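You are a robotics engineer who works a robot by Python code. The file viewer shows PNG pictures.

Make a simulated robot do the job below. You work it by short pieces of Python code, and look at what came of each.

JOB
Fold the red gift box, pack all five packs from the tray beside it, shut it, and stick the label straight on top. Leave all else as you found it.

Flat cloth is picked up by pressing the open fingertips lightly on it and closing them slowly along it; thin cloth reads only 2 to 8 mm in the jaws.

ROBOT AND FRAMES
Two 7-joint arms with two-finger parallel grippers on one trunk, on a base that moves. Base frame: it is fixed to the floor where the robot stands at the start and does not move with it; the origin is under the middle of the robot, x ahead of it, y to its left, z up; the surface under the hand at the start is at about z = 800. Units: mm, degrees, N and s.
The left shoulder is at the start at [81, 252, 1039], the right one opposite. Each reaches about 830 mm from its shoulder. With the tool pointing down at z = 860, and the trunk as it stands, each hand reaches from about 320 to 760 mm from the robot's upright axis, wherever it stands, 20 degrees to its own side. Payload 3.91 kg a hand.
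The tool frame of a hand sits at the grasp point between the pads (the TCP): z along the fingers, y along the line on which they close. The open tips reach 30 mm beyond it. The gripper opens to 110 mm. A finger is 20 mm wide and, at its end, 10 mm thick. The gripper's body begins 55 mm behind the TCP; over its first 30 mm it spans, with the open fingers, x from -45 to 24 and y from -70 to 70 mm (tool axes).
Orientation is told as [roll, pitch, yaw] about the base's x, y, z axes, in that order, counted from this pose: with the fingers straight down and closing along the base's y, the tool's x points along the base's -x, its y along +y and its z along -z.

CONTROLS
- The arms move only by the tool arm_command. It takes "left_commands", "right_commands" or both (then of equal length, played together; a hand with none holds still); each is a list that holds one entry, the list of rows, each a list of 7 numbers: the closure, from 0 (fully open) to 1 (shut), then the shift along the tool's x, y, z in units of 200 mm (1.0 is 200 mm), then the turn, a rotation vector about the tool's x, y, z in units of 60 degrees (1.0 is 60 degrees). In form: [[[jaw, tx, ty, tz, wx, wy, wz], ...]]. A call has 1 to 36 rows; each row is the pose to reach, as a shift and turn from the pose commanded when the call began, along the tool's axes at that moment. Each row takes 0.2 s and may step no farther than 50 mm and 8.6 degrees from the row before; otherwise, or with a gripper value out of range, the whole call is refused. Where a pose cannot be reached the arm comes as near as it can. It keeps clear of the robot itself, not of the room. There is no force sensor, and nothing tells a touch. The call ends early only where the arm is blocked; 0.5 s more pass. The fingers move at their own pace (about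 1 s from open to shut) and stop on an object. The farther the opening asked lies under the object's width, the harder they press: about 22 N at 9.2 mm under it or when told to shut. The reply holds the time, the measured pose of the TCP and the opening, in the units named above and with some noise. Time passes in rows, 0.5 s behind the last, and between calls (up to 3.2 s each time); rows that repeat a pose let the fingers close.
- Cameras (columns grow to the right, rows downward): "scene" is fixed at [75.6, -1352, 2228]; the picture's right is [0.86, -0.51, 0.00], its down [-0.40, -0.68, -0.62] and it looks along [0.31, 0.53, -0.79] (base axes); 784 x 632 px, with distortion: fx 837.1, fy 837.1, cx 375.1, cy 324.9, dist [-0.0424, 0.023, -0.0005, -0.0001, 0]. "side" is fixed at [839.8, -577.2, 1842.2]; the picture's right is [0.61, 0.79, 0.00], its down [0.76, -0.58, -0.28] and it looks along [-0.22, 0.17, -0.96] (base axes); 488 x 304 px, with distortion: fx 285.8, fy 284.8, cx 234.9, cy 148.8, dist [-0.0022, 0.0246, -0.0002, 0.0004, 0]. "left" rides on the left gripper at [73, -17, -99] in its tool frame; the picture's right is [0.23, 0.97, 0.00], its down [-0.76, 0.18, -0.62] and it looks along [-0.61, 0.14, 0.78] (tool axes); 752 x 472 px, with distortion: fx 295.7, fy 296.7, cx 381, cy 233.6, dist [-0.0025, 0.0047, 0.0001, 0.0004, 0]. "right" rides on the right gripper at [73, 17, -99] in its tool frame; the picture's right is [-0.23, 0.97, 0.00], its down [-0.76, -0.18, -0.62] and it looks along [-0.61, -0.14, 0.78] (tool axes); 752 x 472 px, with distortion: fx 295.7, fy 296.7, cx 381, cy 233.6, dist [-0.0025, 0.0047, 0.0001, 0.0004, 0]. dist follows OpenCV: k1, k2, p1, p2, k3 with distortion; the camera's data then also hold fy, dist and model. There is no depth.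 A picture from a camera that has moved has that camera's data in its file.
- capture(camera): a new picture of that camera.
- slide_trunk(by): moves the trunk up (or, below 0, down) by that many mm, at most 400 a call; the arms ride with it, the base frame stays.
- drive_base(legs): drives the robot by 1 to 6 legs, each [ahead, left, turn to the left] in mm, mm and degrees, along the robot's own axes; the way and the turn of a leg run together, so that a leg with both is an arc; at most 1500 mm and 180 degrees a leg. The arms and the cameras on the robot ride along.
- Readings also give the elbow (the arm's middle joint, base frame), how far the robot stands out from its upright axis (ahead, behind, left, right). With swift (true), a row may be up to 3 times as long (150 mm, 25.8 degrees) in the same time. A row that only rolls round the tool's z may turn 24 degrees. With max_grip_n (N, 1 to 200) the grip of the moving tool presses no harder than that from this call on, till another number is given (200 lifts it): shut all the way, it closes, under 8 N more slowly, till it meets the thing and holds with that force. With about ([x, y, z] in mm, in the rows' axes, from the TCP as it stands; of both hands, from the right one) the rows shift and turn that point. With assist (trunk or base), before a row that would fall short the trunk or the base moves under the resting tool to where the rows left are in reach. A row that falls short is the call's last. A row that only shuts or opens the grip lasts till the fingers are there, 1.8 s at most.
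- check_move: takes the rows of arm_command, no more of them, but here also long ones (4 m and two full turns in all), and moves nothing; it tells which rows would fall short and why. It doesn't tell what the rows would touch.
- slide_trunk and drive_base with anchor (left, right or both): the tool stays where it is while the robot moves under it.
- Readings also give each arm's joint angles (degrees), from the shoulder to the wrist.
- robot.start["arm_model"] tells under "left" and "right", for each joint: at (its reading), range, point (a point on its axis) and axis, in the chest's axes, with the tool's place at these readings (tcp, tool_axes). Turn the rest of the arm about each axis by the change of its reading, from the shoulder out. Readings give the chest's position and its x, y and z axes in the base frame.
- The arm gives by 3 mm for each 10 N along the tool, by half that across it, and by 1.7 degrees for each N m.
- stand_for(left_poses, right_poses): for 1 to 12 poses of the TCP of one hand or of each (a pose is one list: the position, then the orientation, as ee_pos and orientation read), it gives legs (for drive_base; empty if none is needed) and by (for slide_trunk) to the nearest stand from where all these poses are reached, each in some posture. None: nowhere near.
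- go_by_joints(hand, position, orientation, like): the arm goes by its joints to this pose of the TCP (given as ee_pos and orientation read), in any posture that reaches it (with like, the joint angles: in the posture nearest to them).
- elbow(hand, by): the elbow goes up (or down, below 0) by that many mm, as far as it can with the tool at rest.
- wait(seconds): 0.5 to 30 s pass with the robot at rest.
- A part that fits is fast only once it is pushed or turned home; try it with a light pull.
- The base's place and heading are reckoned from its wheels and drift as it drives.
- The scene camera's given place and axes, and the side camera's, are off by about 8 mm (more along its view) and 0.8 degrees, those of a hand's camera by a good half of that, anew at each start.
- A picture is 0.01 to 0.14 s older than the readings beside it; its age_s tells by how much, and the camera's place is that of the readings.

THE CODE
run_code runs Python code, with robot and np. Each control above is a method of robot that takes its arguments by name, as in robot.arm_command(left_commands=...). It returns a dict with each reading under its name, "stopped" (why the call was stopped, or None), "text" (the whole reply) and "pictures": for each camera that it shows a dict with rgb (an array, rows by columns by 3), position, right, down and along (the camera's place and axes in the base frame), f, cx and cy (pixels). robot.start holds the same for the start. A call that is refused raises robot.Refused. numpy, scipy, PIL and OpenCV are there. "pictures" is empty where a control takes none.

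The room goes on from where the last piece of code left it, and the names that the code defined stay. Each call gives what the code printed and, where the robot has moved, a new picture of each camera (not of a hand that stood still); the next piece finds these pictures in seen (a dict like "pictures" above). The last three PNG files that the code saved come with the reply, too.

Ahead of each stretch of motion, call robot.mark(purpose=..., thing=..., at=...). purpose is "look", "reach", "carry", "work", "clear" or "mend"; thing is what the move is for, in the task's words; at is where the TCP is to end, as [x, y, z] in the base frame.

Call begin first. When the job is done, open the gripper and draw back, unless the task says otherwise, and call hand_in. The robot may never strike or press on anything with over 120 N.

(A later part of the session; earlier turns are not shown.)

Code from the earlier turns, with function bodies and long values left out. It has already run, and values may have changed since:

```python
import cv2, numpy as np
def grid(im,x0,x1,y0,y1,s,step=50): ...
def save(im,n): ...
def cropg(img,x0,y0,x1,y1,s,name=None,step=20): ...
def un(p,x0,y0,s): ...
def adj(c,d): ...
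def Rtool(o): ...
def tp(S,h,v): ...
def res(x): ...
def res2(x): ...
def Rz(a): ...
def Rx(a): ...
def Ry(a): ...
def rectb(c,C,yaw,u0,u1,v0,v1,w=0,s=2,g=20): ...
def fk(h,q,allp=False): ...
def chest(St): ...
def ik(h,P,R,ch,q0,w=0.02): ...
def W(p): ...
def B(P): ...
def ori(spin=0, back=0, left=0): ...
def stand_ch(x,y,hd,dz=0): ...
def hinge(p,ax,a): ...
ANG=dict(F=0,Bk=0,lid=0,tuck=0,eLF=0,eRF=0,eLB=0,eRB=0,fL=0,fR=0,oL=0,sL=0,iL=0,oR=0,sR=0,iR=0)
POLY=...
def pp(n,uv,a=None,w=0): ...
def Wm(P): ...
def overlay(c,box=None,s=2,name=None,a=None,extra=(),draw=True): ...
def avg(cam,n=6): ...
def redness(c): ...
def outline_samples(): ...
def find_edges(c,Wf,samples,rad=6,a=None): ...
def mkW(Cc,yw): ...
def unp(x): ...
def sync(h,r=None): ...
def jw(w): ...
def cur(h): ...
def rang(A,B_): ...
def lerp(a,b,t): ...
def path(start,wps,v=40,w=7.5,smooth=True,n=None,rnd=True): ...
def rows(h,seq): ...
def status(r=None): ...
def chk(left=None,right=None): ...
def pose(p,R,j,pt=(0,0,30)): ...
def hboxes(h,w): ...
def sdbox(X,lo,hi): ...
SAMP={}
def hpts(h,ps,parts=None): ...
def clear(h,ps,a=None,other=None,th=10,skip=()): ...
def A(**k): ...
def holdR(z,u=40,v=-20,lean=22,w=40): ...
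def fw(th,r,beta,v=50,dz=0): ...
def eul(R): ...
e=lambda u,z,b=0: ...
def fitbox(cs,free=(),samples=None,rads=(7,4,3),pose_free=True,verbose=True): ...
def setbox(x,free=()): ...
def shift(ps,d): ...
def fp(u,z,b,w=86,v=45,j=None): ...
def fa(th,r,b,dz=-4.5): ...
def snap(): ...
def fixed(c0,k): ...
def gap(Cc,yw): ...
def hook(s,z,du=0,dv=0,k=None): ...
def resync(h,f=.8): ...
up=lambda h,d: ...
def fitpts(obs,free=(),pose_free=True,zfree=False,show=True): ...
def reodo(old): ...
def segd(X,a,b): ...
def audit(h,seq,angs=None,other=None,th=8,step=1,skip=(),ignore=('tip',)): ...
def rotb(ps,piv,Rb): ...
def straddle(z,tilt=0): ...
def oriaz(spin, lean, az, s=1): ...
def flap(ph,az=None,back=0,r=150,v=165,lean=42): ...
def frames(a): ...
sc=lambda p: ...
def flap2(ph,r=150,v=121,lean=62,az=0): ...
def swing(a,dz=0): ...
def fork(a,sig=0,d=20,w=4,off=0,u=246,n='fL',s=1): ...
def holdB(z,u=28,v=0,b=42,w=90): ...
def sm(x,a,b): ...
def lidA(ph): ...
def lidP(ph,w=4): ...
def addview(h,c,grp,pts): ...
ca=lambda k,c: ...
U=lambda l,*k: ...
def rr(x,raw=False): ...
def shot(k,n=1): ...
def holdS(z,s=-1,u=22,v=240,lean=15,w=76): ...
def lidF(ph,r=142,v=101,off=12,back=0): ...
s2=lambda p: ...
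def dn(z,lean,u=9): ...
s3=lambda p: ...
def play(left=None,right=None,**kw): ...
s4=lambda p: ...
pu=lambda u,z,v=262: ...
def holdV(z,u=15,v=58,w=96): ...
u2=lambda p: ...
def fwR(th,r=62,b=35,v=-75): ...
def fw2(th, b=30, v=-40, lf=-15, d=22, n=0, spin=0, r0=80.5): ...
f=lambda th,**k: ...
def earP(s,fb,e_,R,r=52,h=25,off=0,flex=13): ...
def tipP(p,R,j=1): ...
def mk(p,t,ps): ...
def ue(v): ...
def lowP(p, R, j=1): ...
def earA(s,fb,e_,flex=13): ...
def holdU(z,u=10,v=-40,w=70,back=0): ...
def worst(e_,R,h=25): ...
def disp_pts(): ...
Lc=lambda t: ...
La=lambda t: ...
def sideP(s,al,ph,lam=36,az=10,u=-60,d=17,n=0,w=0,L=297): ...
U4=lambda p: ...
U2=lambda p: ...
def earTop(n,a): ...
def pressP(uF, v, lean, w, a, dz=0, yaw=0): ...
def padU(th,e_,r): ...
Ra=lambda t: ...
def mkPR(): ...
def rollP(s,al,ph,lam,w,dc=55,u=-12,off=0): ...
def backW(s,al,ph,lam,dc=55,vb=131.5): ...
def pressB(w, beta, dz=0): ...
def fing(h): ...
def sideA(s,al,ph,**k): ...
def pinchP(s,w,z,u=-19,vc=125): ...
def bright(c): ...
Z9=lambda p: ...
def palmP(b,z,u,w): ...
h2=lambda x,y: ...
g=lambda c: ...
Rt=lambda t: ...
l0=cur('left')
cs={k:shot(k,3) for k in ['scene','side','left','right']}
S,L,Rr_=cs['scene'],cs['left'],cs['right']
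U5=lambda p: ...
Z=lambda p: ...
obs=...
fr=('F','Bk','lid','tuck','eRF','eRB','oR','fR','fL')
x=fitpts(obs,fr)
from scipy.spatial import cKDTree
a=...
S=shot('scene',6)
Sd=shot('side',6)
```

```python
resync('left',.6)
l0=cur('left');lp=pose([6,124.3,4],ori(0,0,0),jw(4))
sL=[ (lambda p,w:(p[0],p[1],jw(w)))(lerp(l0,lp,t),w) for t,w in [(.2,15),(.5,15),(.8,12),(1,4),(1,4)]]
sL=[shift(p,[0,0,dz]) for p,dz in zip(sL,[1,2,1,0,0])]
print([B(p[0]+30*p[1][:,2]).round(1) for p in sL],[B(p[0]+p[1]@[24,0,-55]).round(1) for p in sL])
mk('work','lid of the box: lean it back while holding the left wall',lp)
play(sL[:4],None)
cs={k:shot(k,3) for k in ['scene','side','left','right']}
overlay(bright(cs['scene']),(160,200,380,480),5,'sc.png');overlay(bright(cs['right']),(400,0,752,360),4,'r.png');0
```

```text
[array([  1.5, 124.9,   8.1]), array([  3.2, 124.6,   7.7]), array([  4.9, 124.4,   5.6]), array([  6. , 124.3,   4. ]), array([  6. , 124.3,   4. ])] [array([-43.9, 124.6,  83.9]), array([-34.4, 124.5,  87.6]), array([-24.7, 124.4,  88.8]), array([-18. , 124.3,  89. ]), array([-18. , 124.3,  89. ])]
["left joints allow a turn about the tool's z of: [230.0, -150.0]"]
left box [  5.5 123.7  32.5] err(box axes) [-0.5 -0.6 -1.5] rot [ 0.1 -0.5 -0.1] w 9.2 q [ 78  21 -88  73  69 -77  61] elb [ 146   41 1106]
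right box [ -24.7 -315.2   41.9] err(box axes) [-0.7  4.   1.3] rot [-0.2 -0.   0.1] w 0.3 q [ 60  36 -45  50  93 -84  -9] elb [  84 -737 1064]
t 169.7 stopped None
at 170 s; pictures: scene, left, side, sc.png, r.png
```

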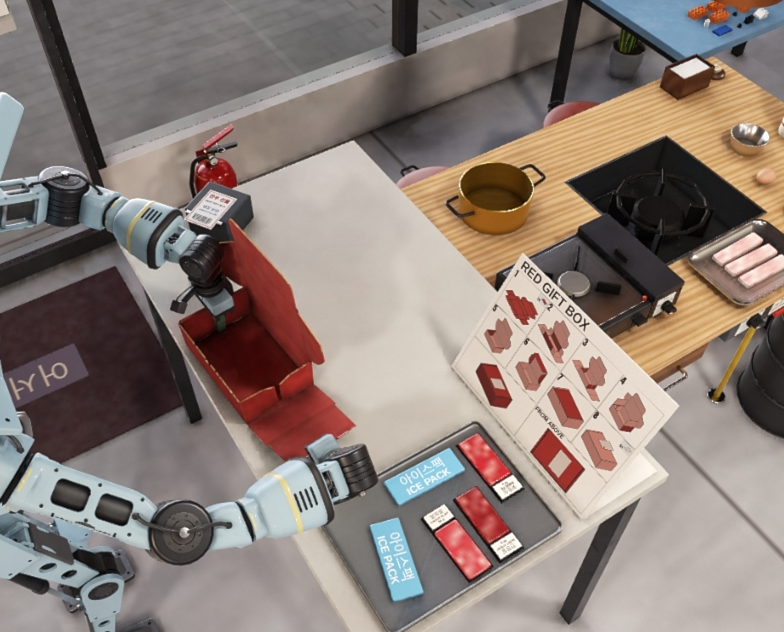

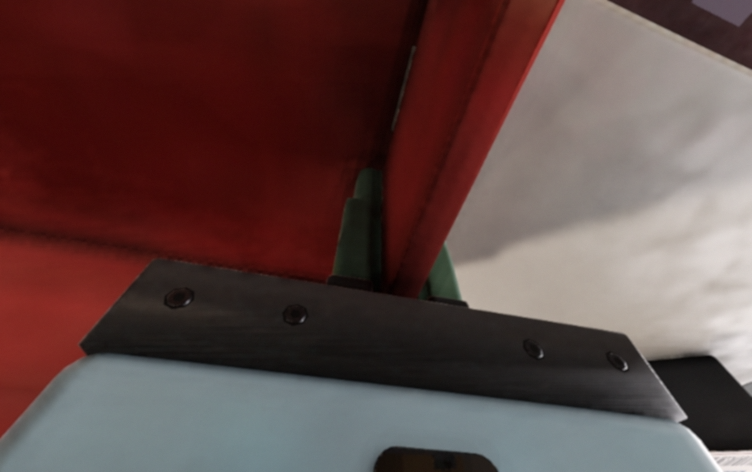

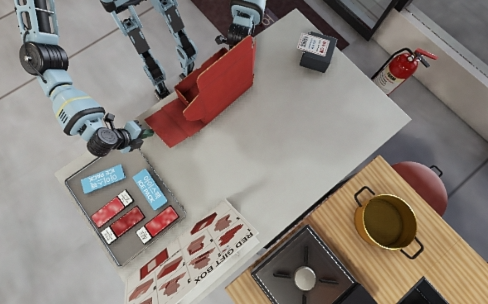

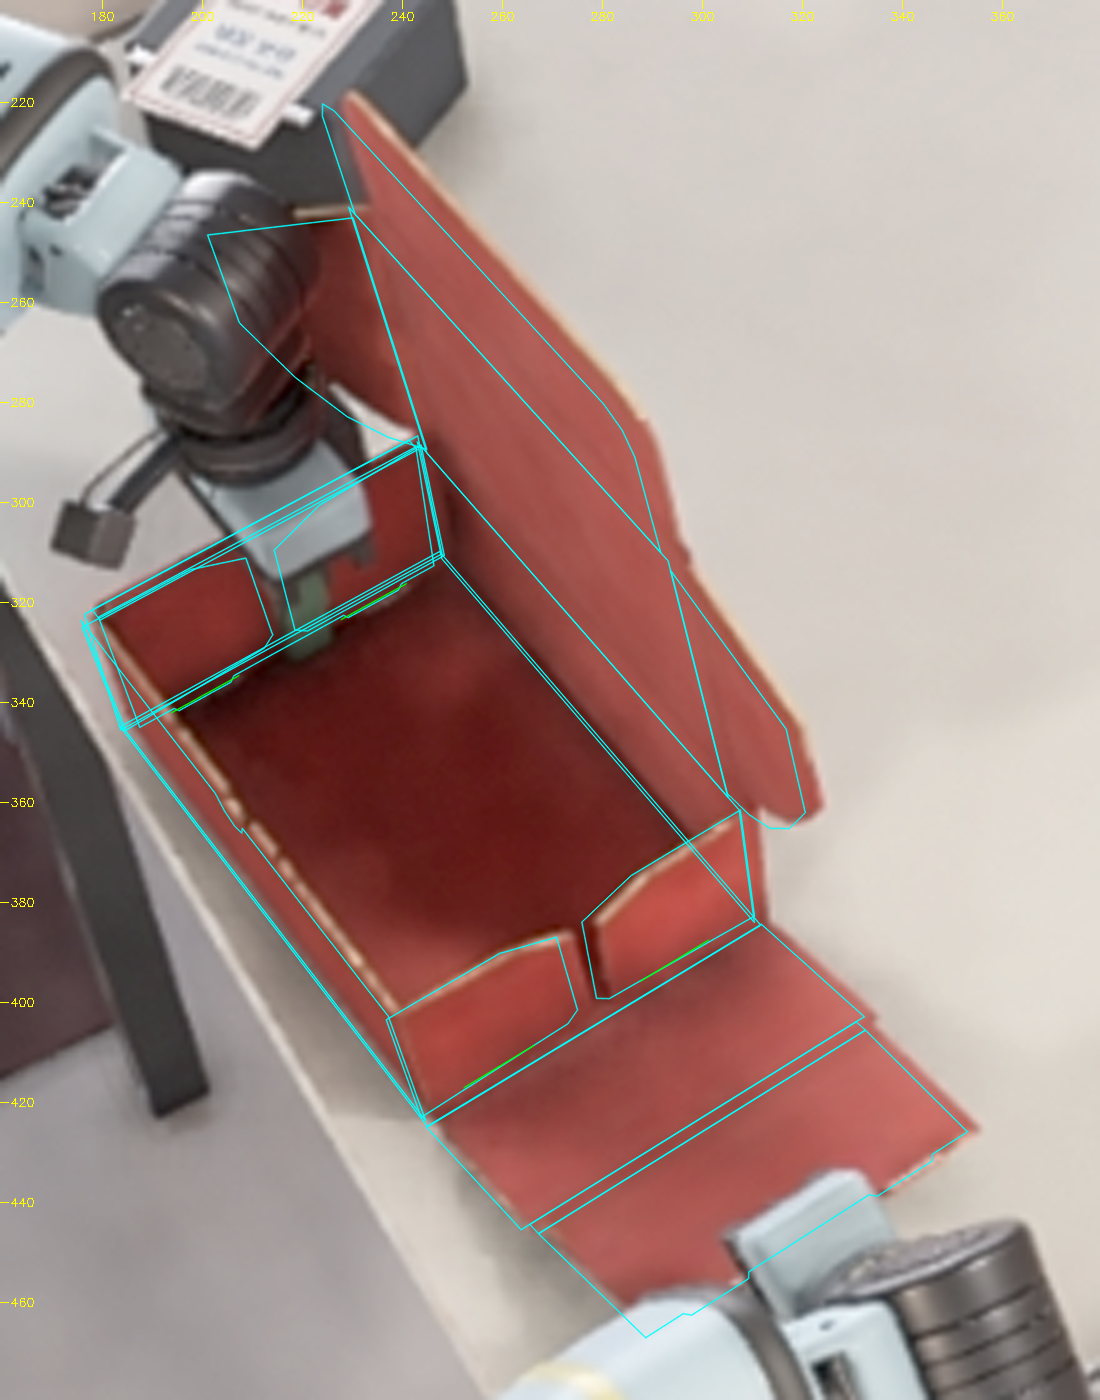

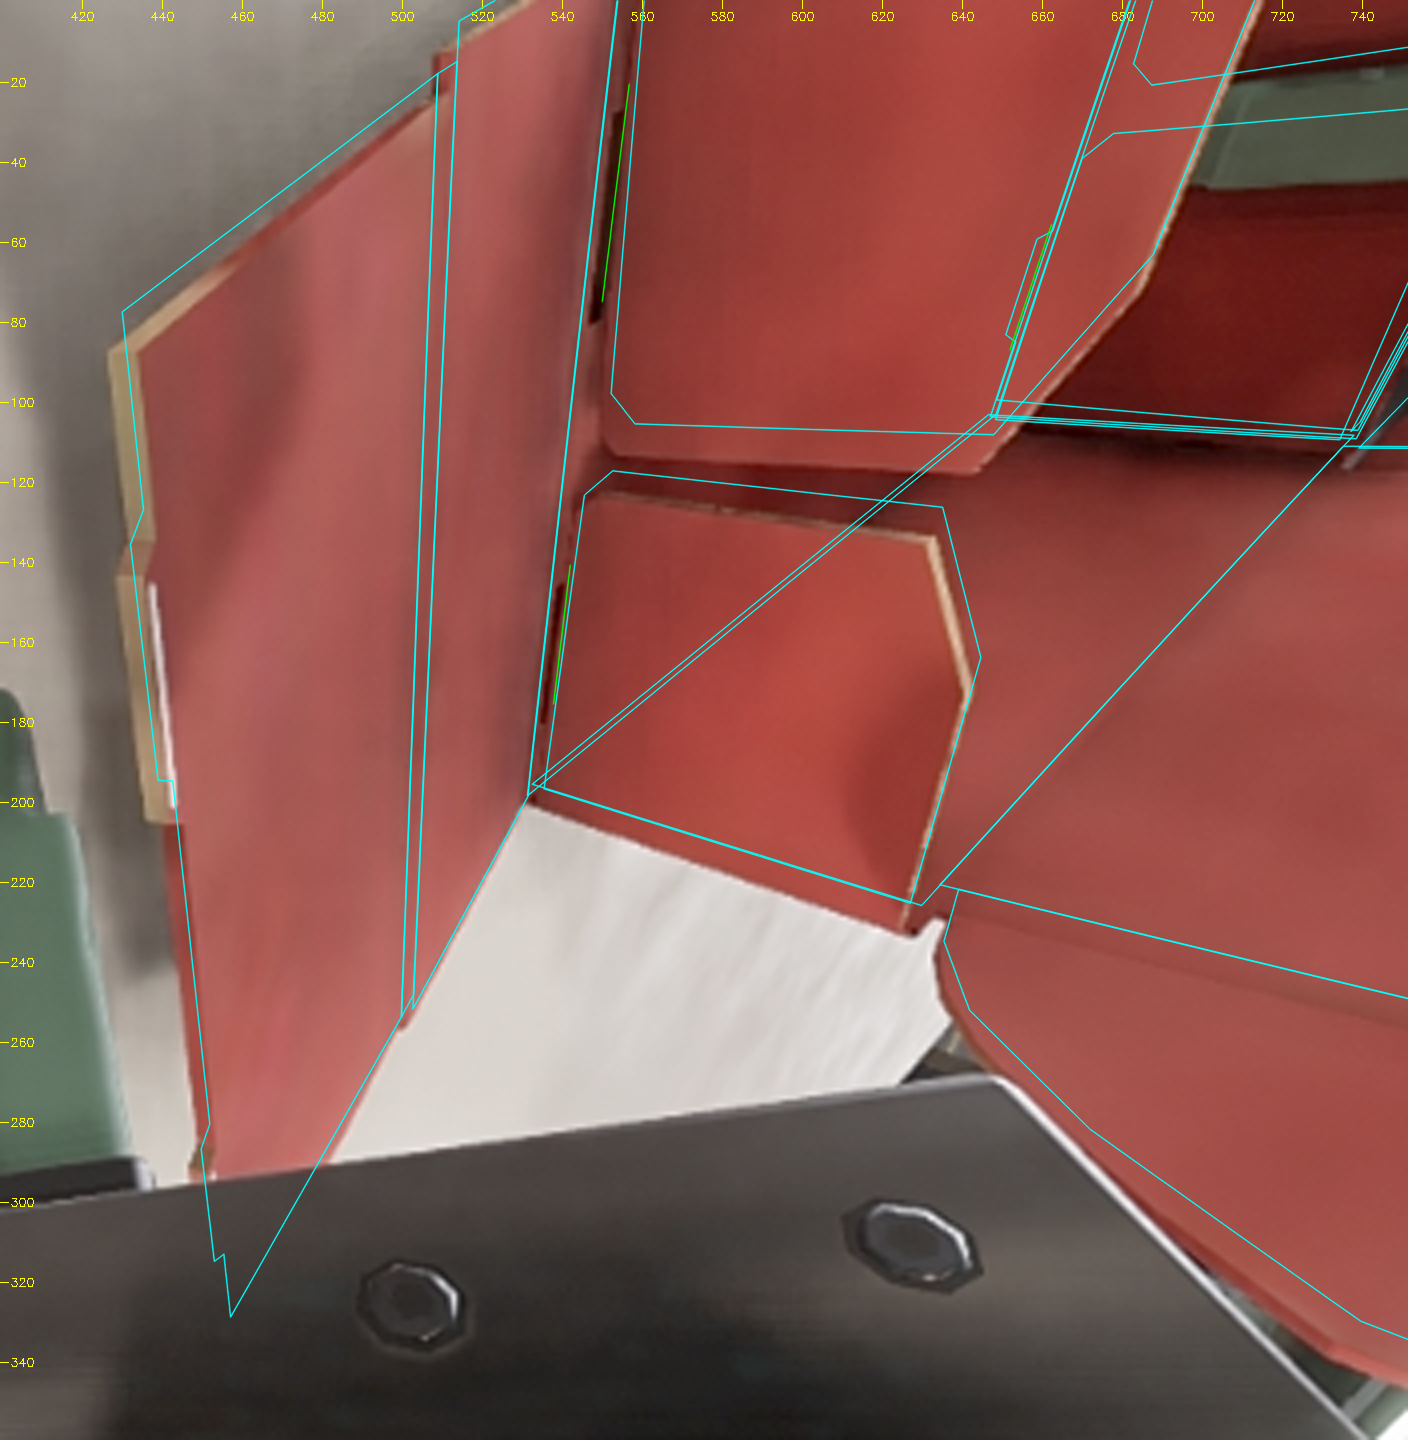

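```python
S,L,Rr_=cs['scene'],cs['left'],cs['right']
obs=[(S,'lid',(320,117,0),U5((369,208))),(S,'lid',(320,-117,-1.5),U5((689,553))),(S,'tuck',(389,107,0),U5((344,95))),
(S,'fR',(288,-188,-1.5),U5((804,726))),(S,'fR',(232,-188,-1.5),U5((823,803))),(S,'F',(-162,-125,-1.5),U5((399,1013))),(S,'iR',(75,-294,0),U5((982,1129))),
(Rr_,'iR',(-75,-294,0),Z((138,353))),(Rr_,'iR',(-75,-294,-3),Z((108,350))),(Rr_,'oR',(82,-128.5,0),Z((524,802))),(Rr_,'oR',(82,-208.5,0),Z((406,1026))),(Rr_,'oR',(-82,-208.5,-3),Z((433,57))),
(Rr_,'eRB',(144,-201.5,-1.5),Z((932,540))),(Rr_,'eRB',(156,-177,-1.5),Z((968,692))),(Rr_,'Bk',(161,-125,-3),Z((910,937))),(Rr_,'eRF',(-144,-201.5,-1.5),Z((978,472))),(Rr_,'eRF',(-156,-177,-1.5),Z((1142,290))),(Rr_,'lid',(161,-117,0),Z((945,922)))]
fr=('F','Bk','lid','eRF','eRB','oR')
x=fitpts(obs,fr);setbox(x,fr);fing('left')
l0=cur('left');pv=B(l0[0]);pv[2]=36
l1=shift(rotb(l0,pv,Ry(7)),[0,0,-2])
print(B(l1[0]+30*l1[1][:,2]),B(l1[0]-190*l1[1][:,2]))
mk('work','lid of the box: lean it back while holding the left wall',l1)
play([lerp(l0,l1,.55),l1],None)
cs={k:shot(k,3) for k in ['scene','side','left','right']}
overlay(bright(cs['scene']),(160,200,380,480),5,'sc.png');overlay(bright(cs['right']),(400,0,752,360),4,'r.png');0
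```

```text
shift [ 5.1 -1.4  0. ] yaw 6.34 dz 0.0 {'F': 86.8, 'Bk': 89.6, 'lid': 4.2, 'eRF': 89.9, 'eRB': 92.2, 'oR': 16.8} res [2.6 0.2 0.3 1.2 1.3 1.6 2.4 0.5 0.5 2.1 0.7 0.8 0.2 0.3 1.2 1.  1.3 3.7]
[ -0.3 139.7   2.6] [ -0.3 129.7   2.5] [ -0.2 120.5   2.5] [ -0.2 110.5   2.5] 
[ -3.9  125.7    2.24] [ 22.91 125.7  220.6 ]
["left joints allow a turn about the tool's z of: [220.0, -120.0]"]
left box [ -0.5 124.1  32.6] err(box axes) [-0.3 -1.6  0.6] rot [-0.1 -0.8  0. ] w 9.3 q [ 78  18 -87  66  76 -80  55] elb [ 149   22 1106]
right box [ -27.5 -314.3   41.9] err(box axes) [-0.9  3.8  1.3] rot [-0.2 -0.   0.1] w 0.3 q [ 60  36 -45  50  93 -84  -9] elb [  84 -737 1064]
t 170.5 stopped None
at 171 s; pictures: scene, left, side, sc.png, r.png
```

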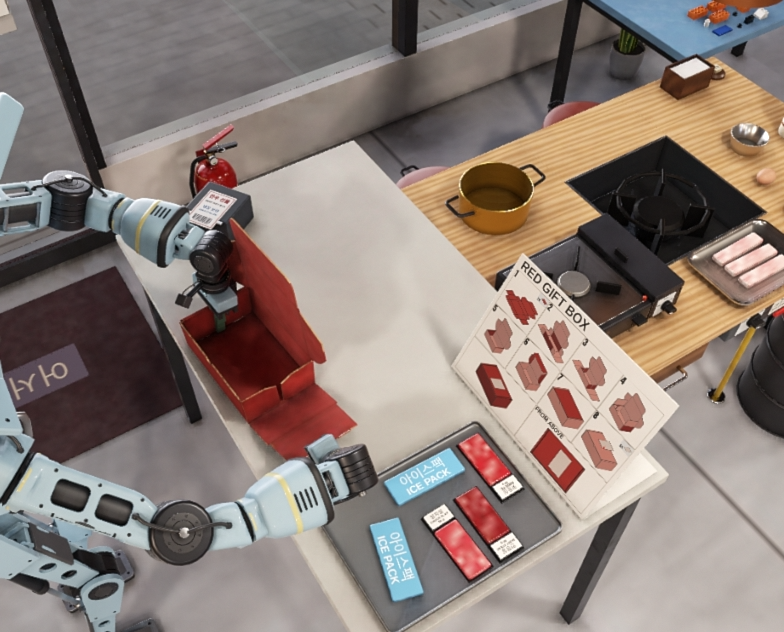

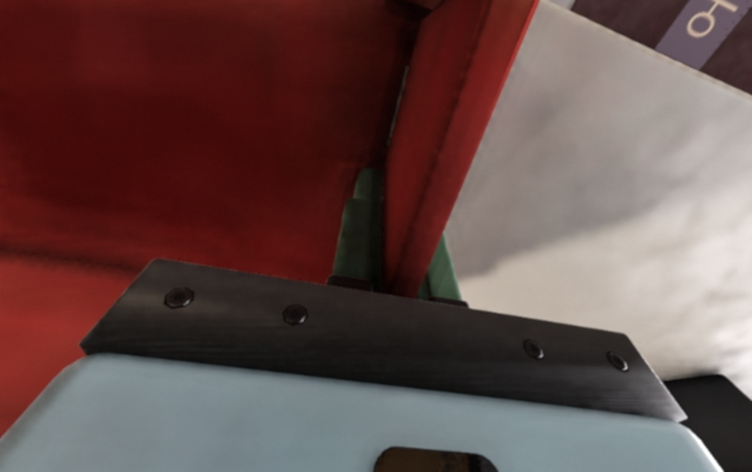

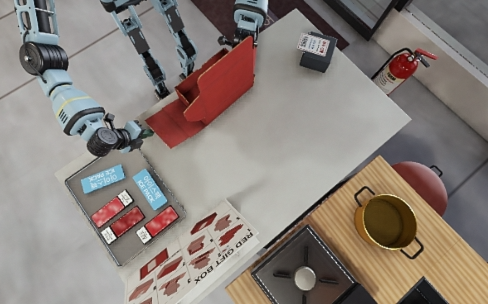

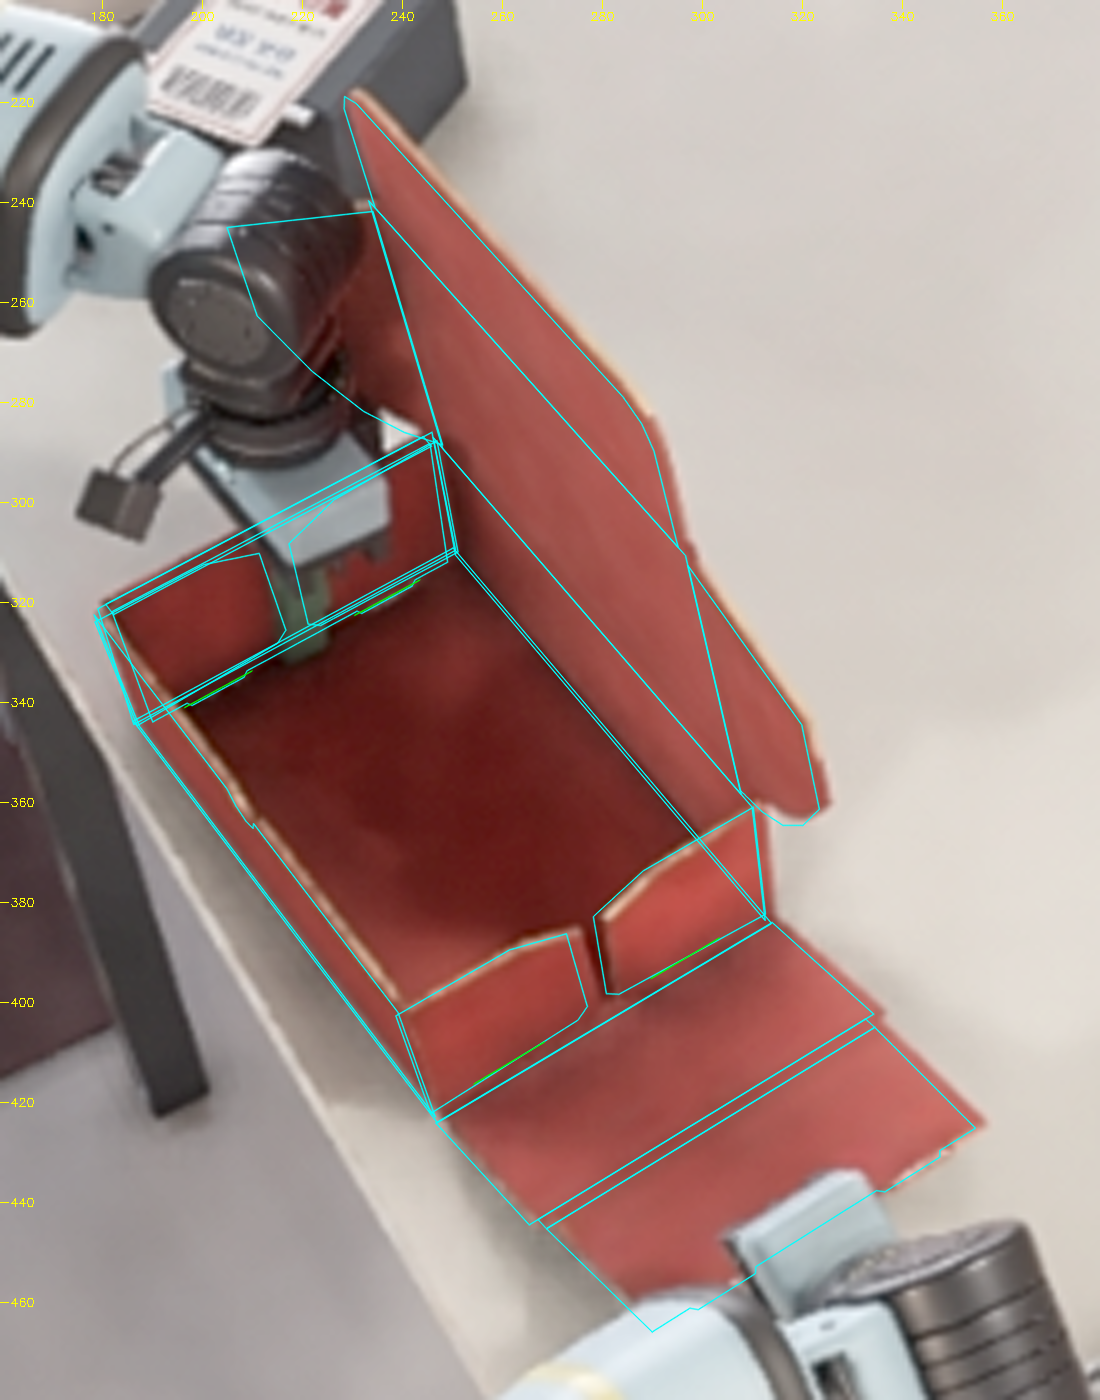

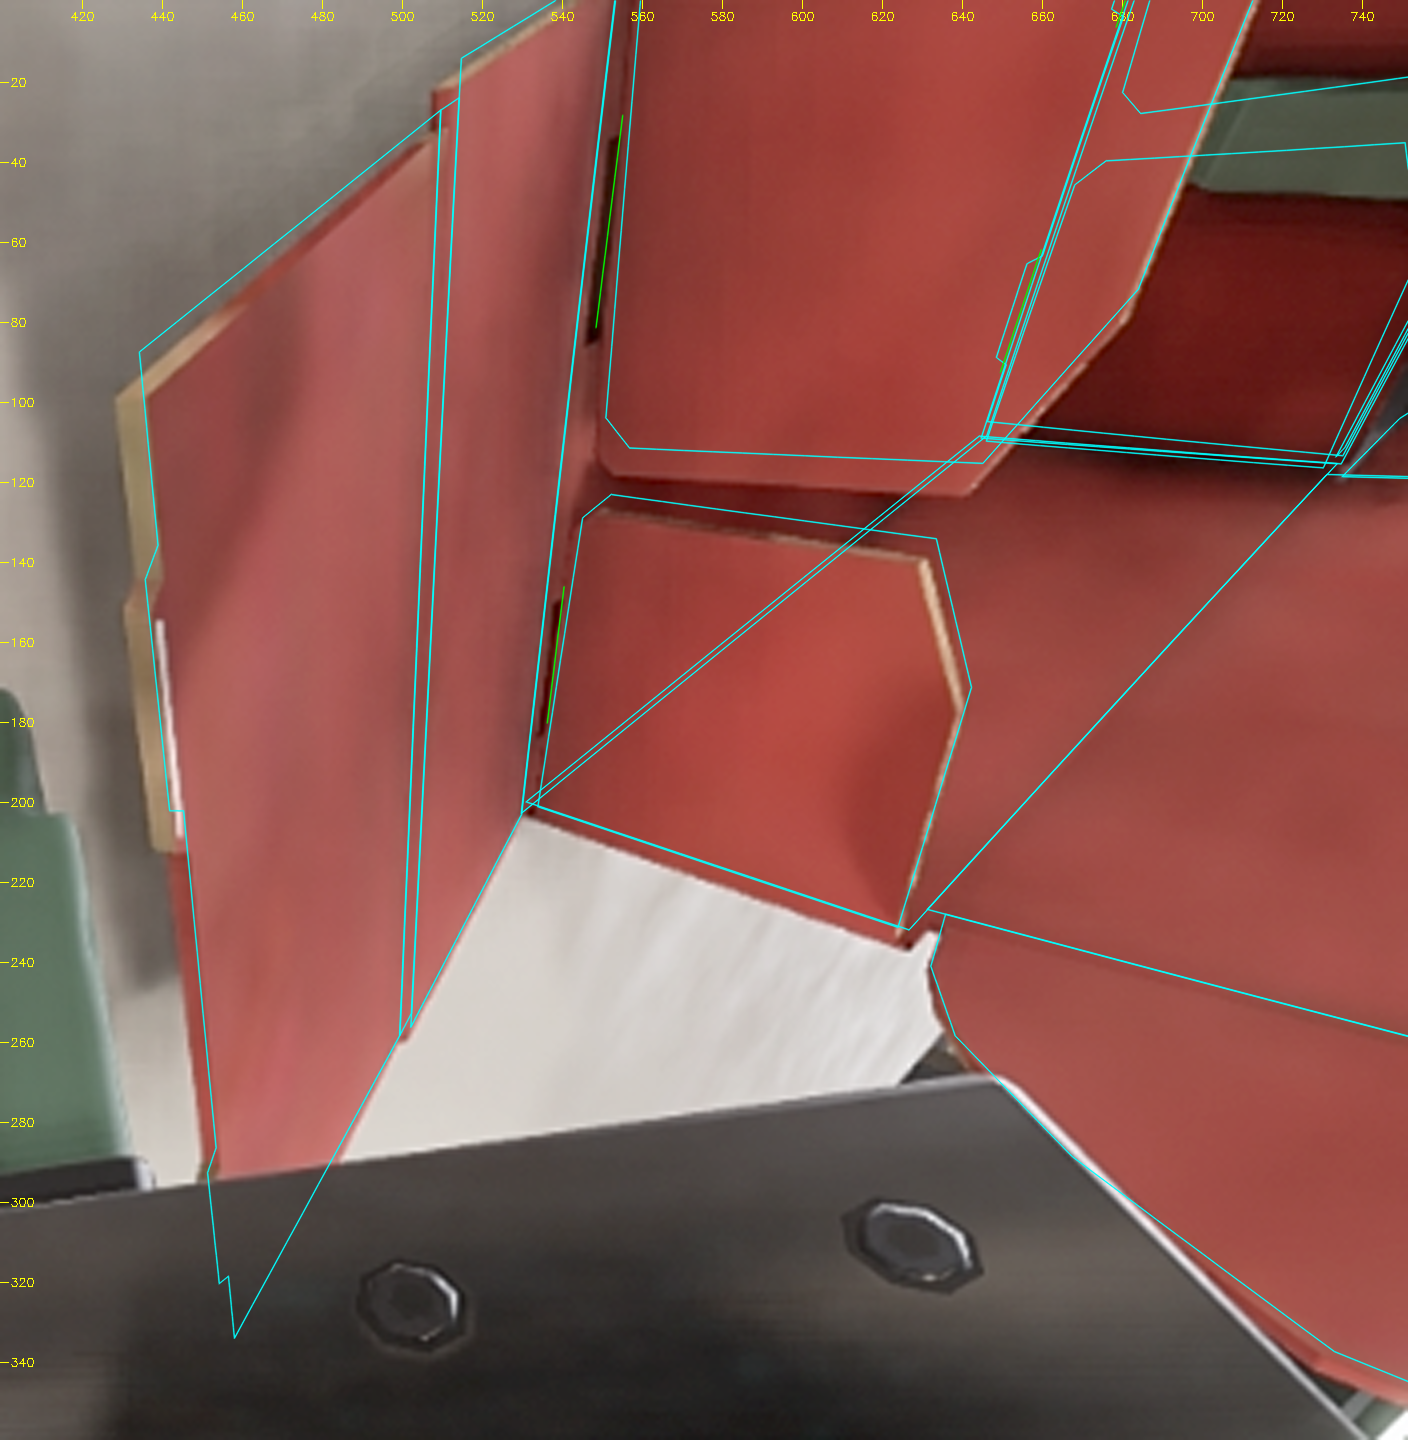

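```python
S,L,Rr_=cs['scene'],cs['left'],cs['right']
obs=[(S,'lid',(320,117,0),U5((374,205))),(S,'lid',(320,-117,-1.5),U5((696,549))),(S,'tuck',(389,107,0),U5((349,93))),
(S,'fR',(288,-188,-1.5),U5((812,722))),(S,'fR',(232,-188,-1.5),U5((831,800))),(S,'F',(-162,-125,-1.5),U5((405,1010))),(S,'iR',(75,-294,0),U5((989,1124))),
(Rr_,'iR',(-75,-294,0),Z((147,400))),(Rr_,'iR',(-75,-294,-3),Z((116,398))),(Rr_,'oR',(82,-128.5,0),Z((521,815))),(Rr_,'oR',(82,-208.5,0),Z((406,1040))),(Rr_,'oR',(-82,-208.5,-3),Z((432,93))),
(Rr_,'eRB',(144,-201.5,-1.5),Z((924,562))),(Rr_,'eRB',(156,-177,-1.5),Z((960,710))),(Rr_,'Bk',(161,-125,-3),Z((905,950))),(Rr_,'eRF',(-144,-201.5,-1.5),Z((970,494))),(Rr_,'eRF',(-156,-177,-1.5),Z((1130,320))),(Rr_,'lid',(161,-117,0),Z((940,935)))]
x=fitpts(obs,fr);setbox(x,fr);fing('left')
Sd=shot('side',8);S8=shot('scene',8)
a=overlay(bright(Sd),(205,5,285,85),12,None,draw=False);b=overlay(bright(Sd),(205,5,285,85),12,None);save(np.hstack([a,b]),'sd.png')
overlay(bright(S8),(175,215,265,325),11,'sc.png',draw=False);0
```

```text
shift [ 3.1 -0.4  0. ] yaw 6.46 dz 0.0 {'F': 86.8, 'Bk': 89.5, 'lid': 4.5, 'eRF': 89.8, 'eRB': 91.9, 'oR': 17.0} res [2.3 0.4 0.4 1.1 1.1 0.9 2.2 0.4 0.4 1.8 0.8 0.8 0.1 0.1 1.3 0.9 1.3 3.8]
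[ -6.7 139.1   2.8] [ -6.7 129.1   2.8] [ -6.6 119.8   2.8] [ -6.5 109.8   2.8]
at 171 s; pictures: sd.png, sc.png
```

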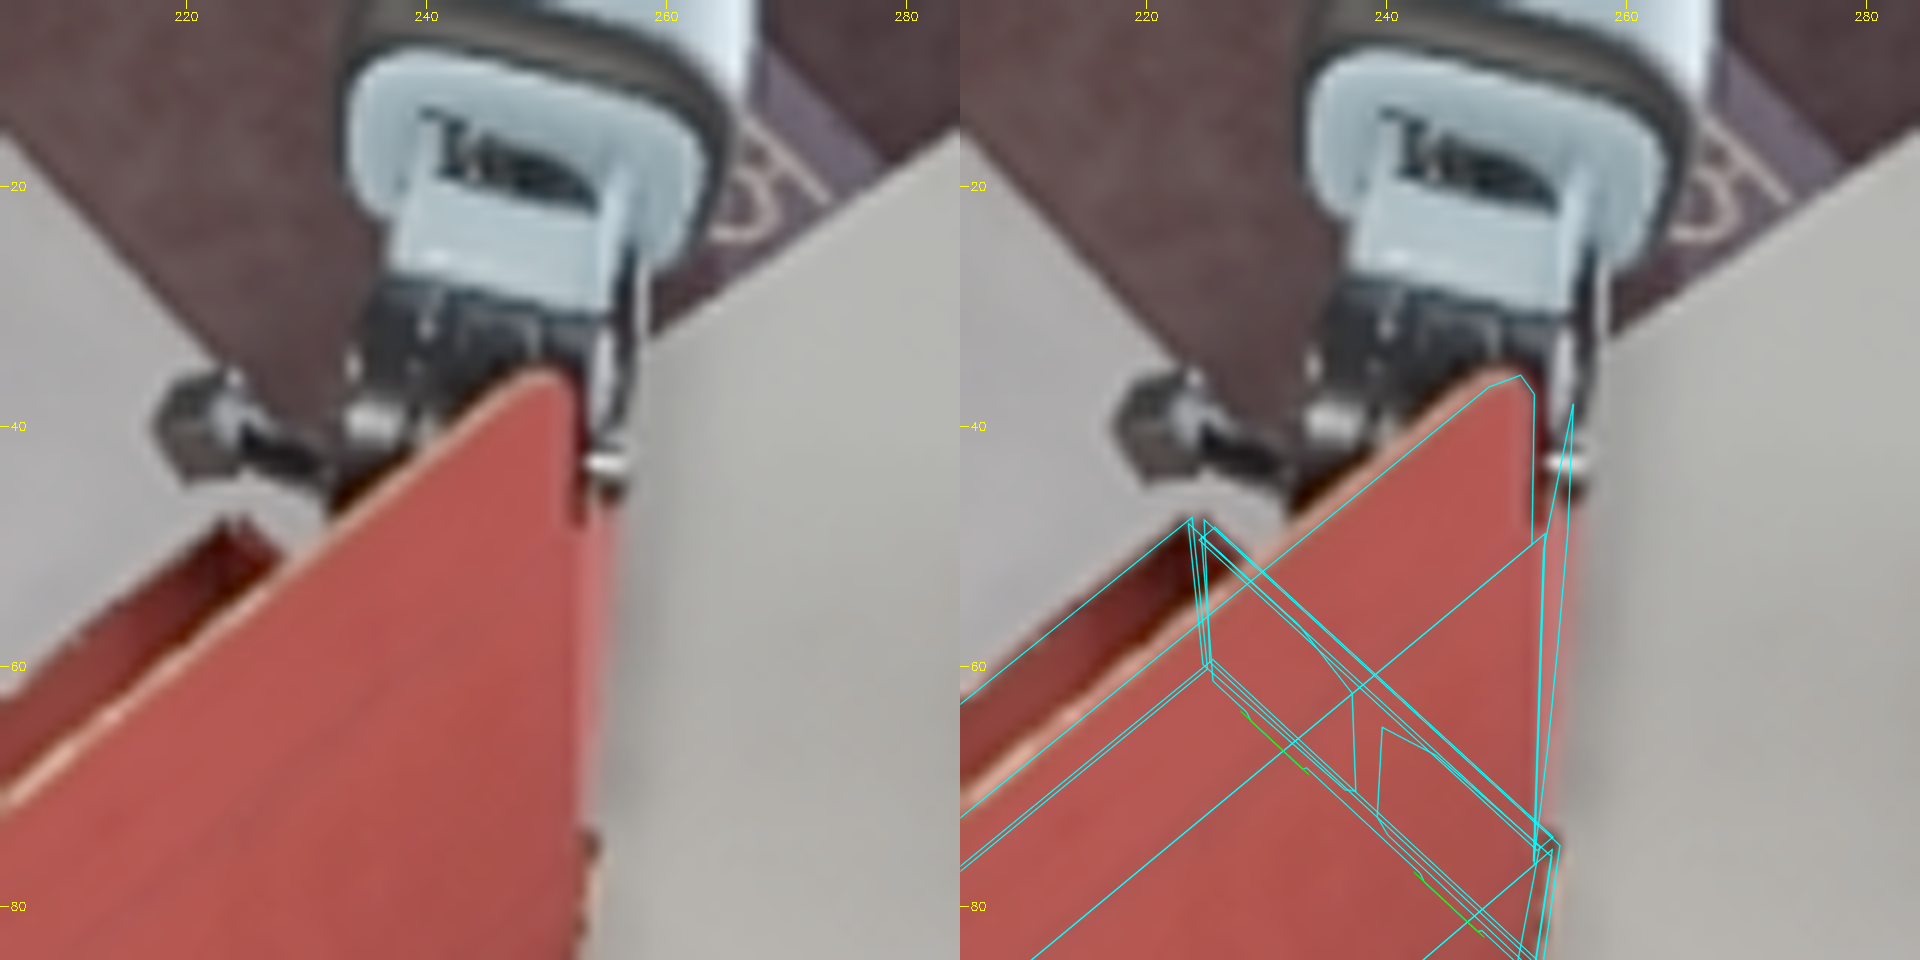

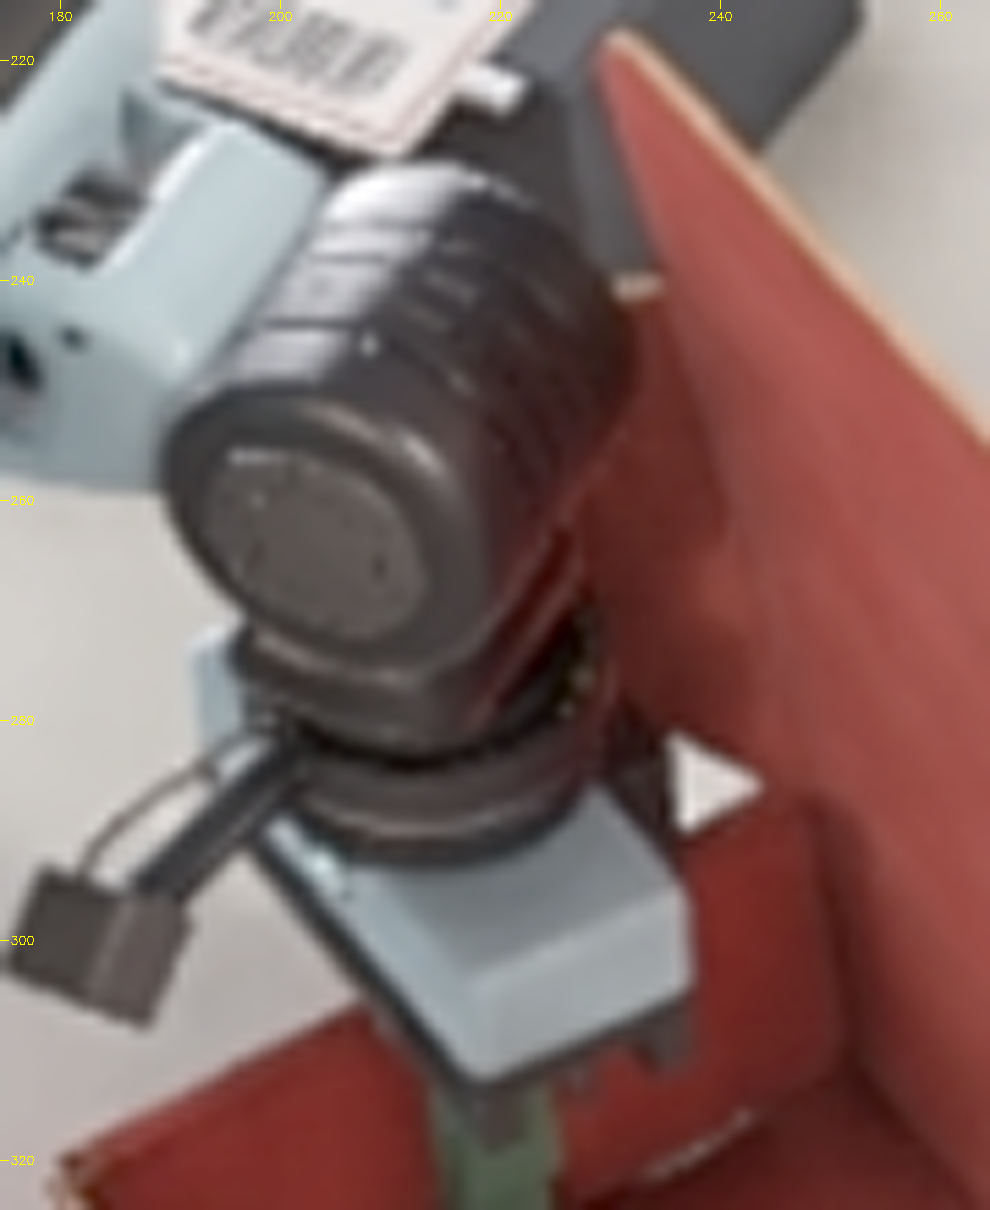

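```python
resync('left',.7);resync('right',.6)
l0=cur('left');pv=B(l0[0]-30*l0[1][:,2]);print(pv)
l1=rotb(l0,pv,Ry(10.5))
zz=min(B(l1[0]+l1[1]@q)[2] for q in ([-24,0,-55],[-45,0,-62]));print(zz)
l1=shift(l1,[0,0,80.5-zz]);print(B(l1[0]+30*l1[1][:,2]),B(l1[0]-190*l1[1][:,2]))
AP=[(16,1),(21,1),(27,1),(33,2),(39,2),(45,2),(51,3),(56,3)]
lams=[38,37,36,35,34,34,34,34];ws=[0,0,8,16,26,36,46,54]
sB=[sideP(-1,*ap,lam=l,az=0,u=u,d=22,w=w,L=294) for ap,w,l,u in zip(AP,ws,lams,np.linspace(-28,-21,len(AP)))]
sL=[lerp(l0,l1,t) for t in (.25,.5,.75,1)]
chk(sL,sB)
mk('work','right side wall of the box',sB[-1])
play(sL,sB)
cs={k:shot(k,3) for k in ['scene','side','left','right']}
ANG.update(sideA(-1,56,3))
overlay(bright(cs['scene']),(160,200,380,480),5,'sc.png');overlay(bright(cs['right']),None,2,'r.png');0
```

```text
[  0.19 124.99  62.25]
79.0440046248358
[-17.54 124.95   6.38] [ 47.45 125.12 216.57]
8 rows: every row is in reach
["left joints allow a turn about the tool's z of: [210.0, -120.0]", "right joints allow a turn about the tool's z of: [160.0, -180.0]"]
left box [ -4.4 125.6  36.6] err(box axes) [4.3 0.6 1.6] rot [ 0.1 -0.9  0.1] w 8.9 q [ 78  13 -84  55  83 -87  47] elb [ 155   -2 1105]
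right box [ -22.  -257.6  122. ] err(box axes) [-1.  -2.4 -0.8] rot [-0.  -0.1 -0.2] w 53.8 q [ 64  39 -47  70  91 -85  12] elb [  84 -747 1084]
t 172.6 stopped None
at 173 s; pictures: scene, right, left, side, sc.png, r.png
```

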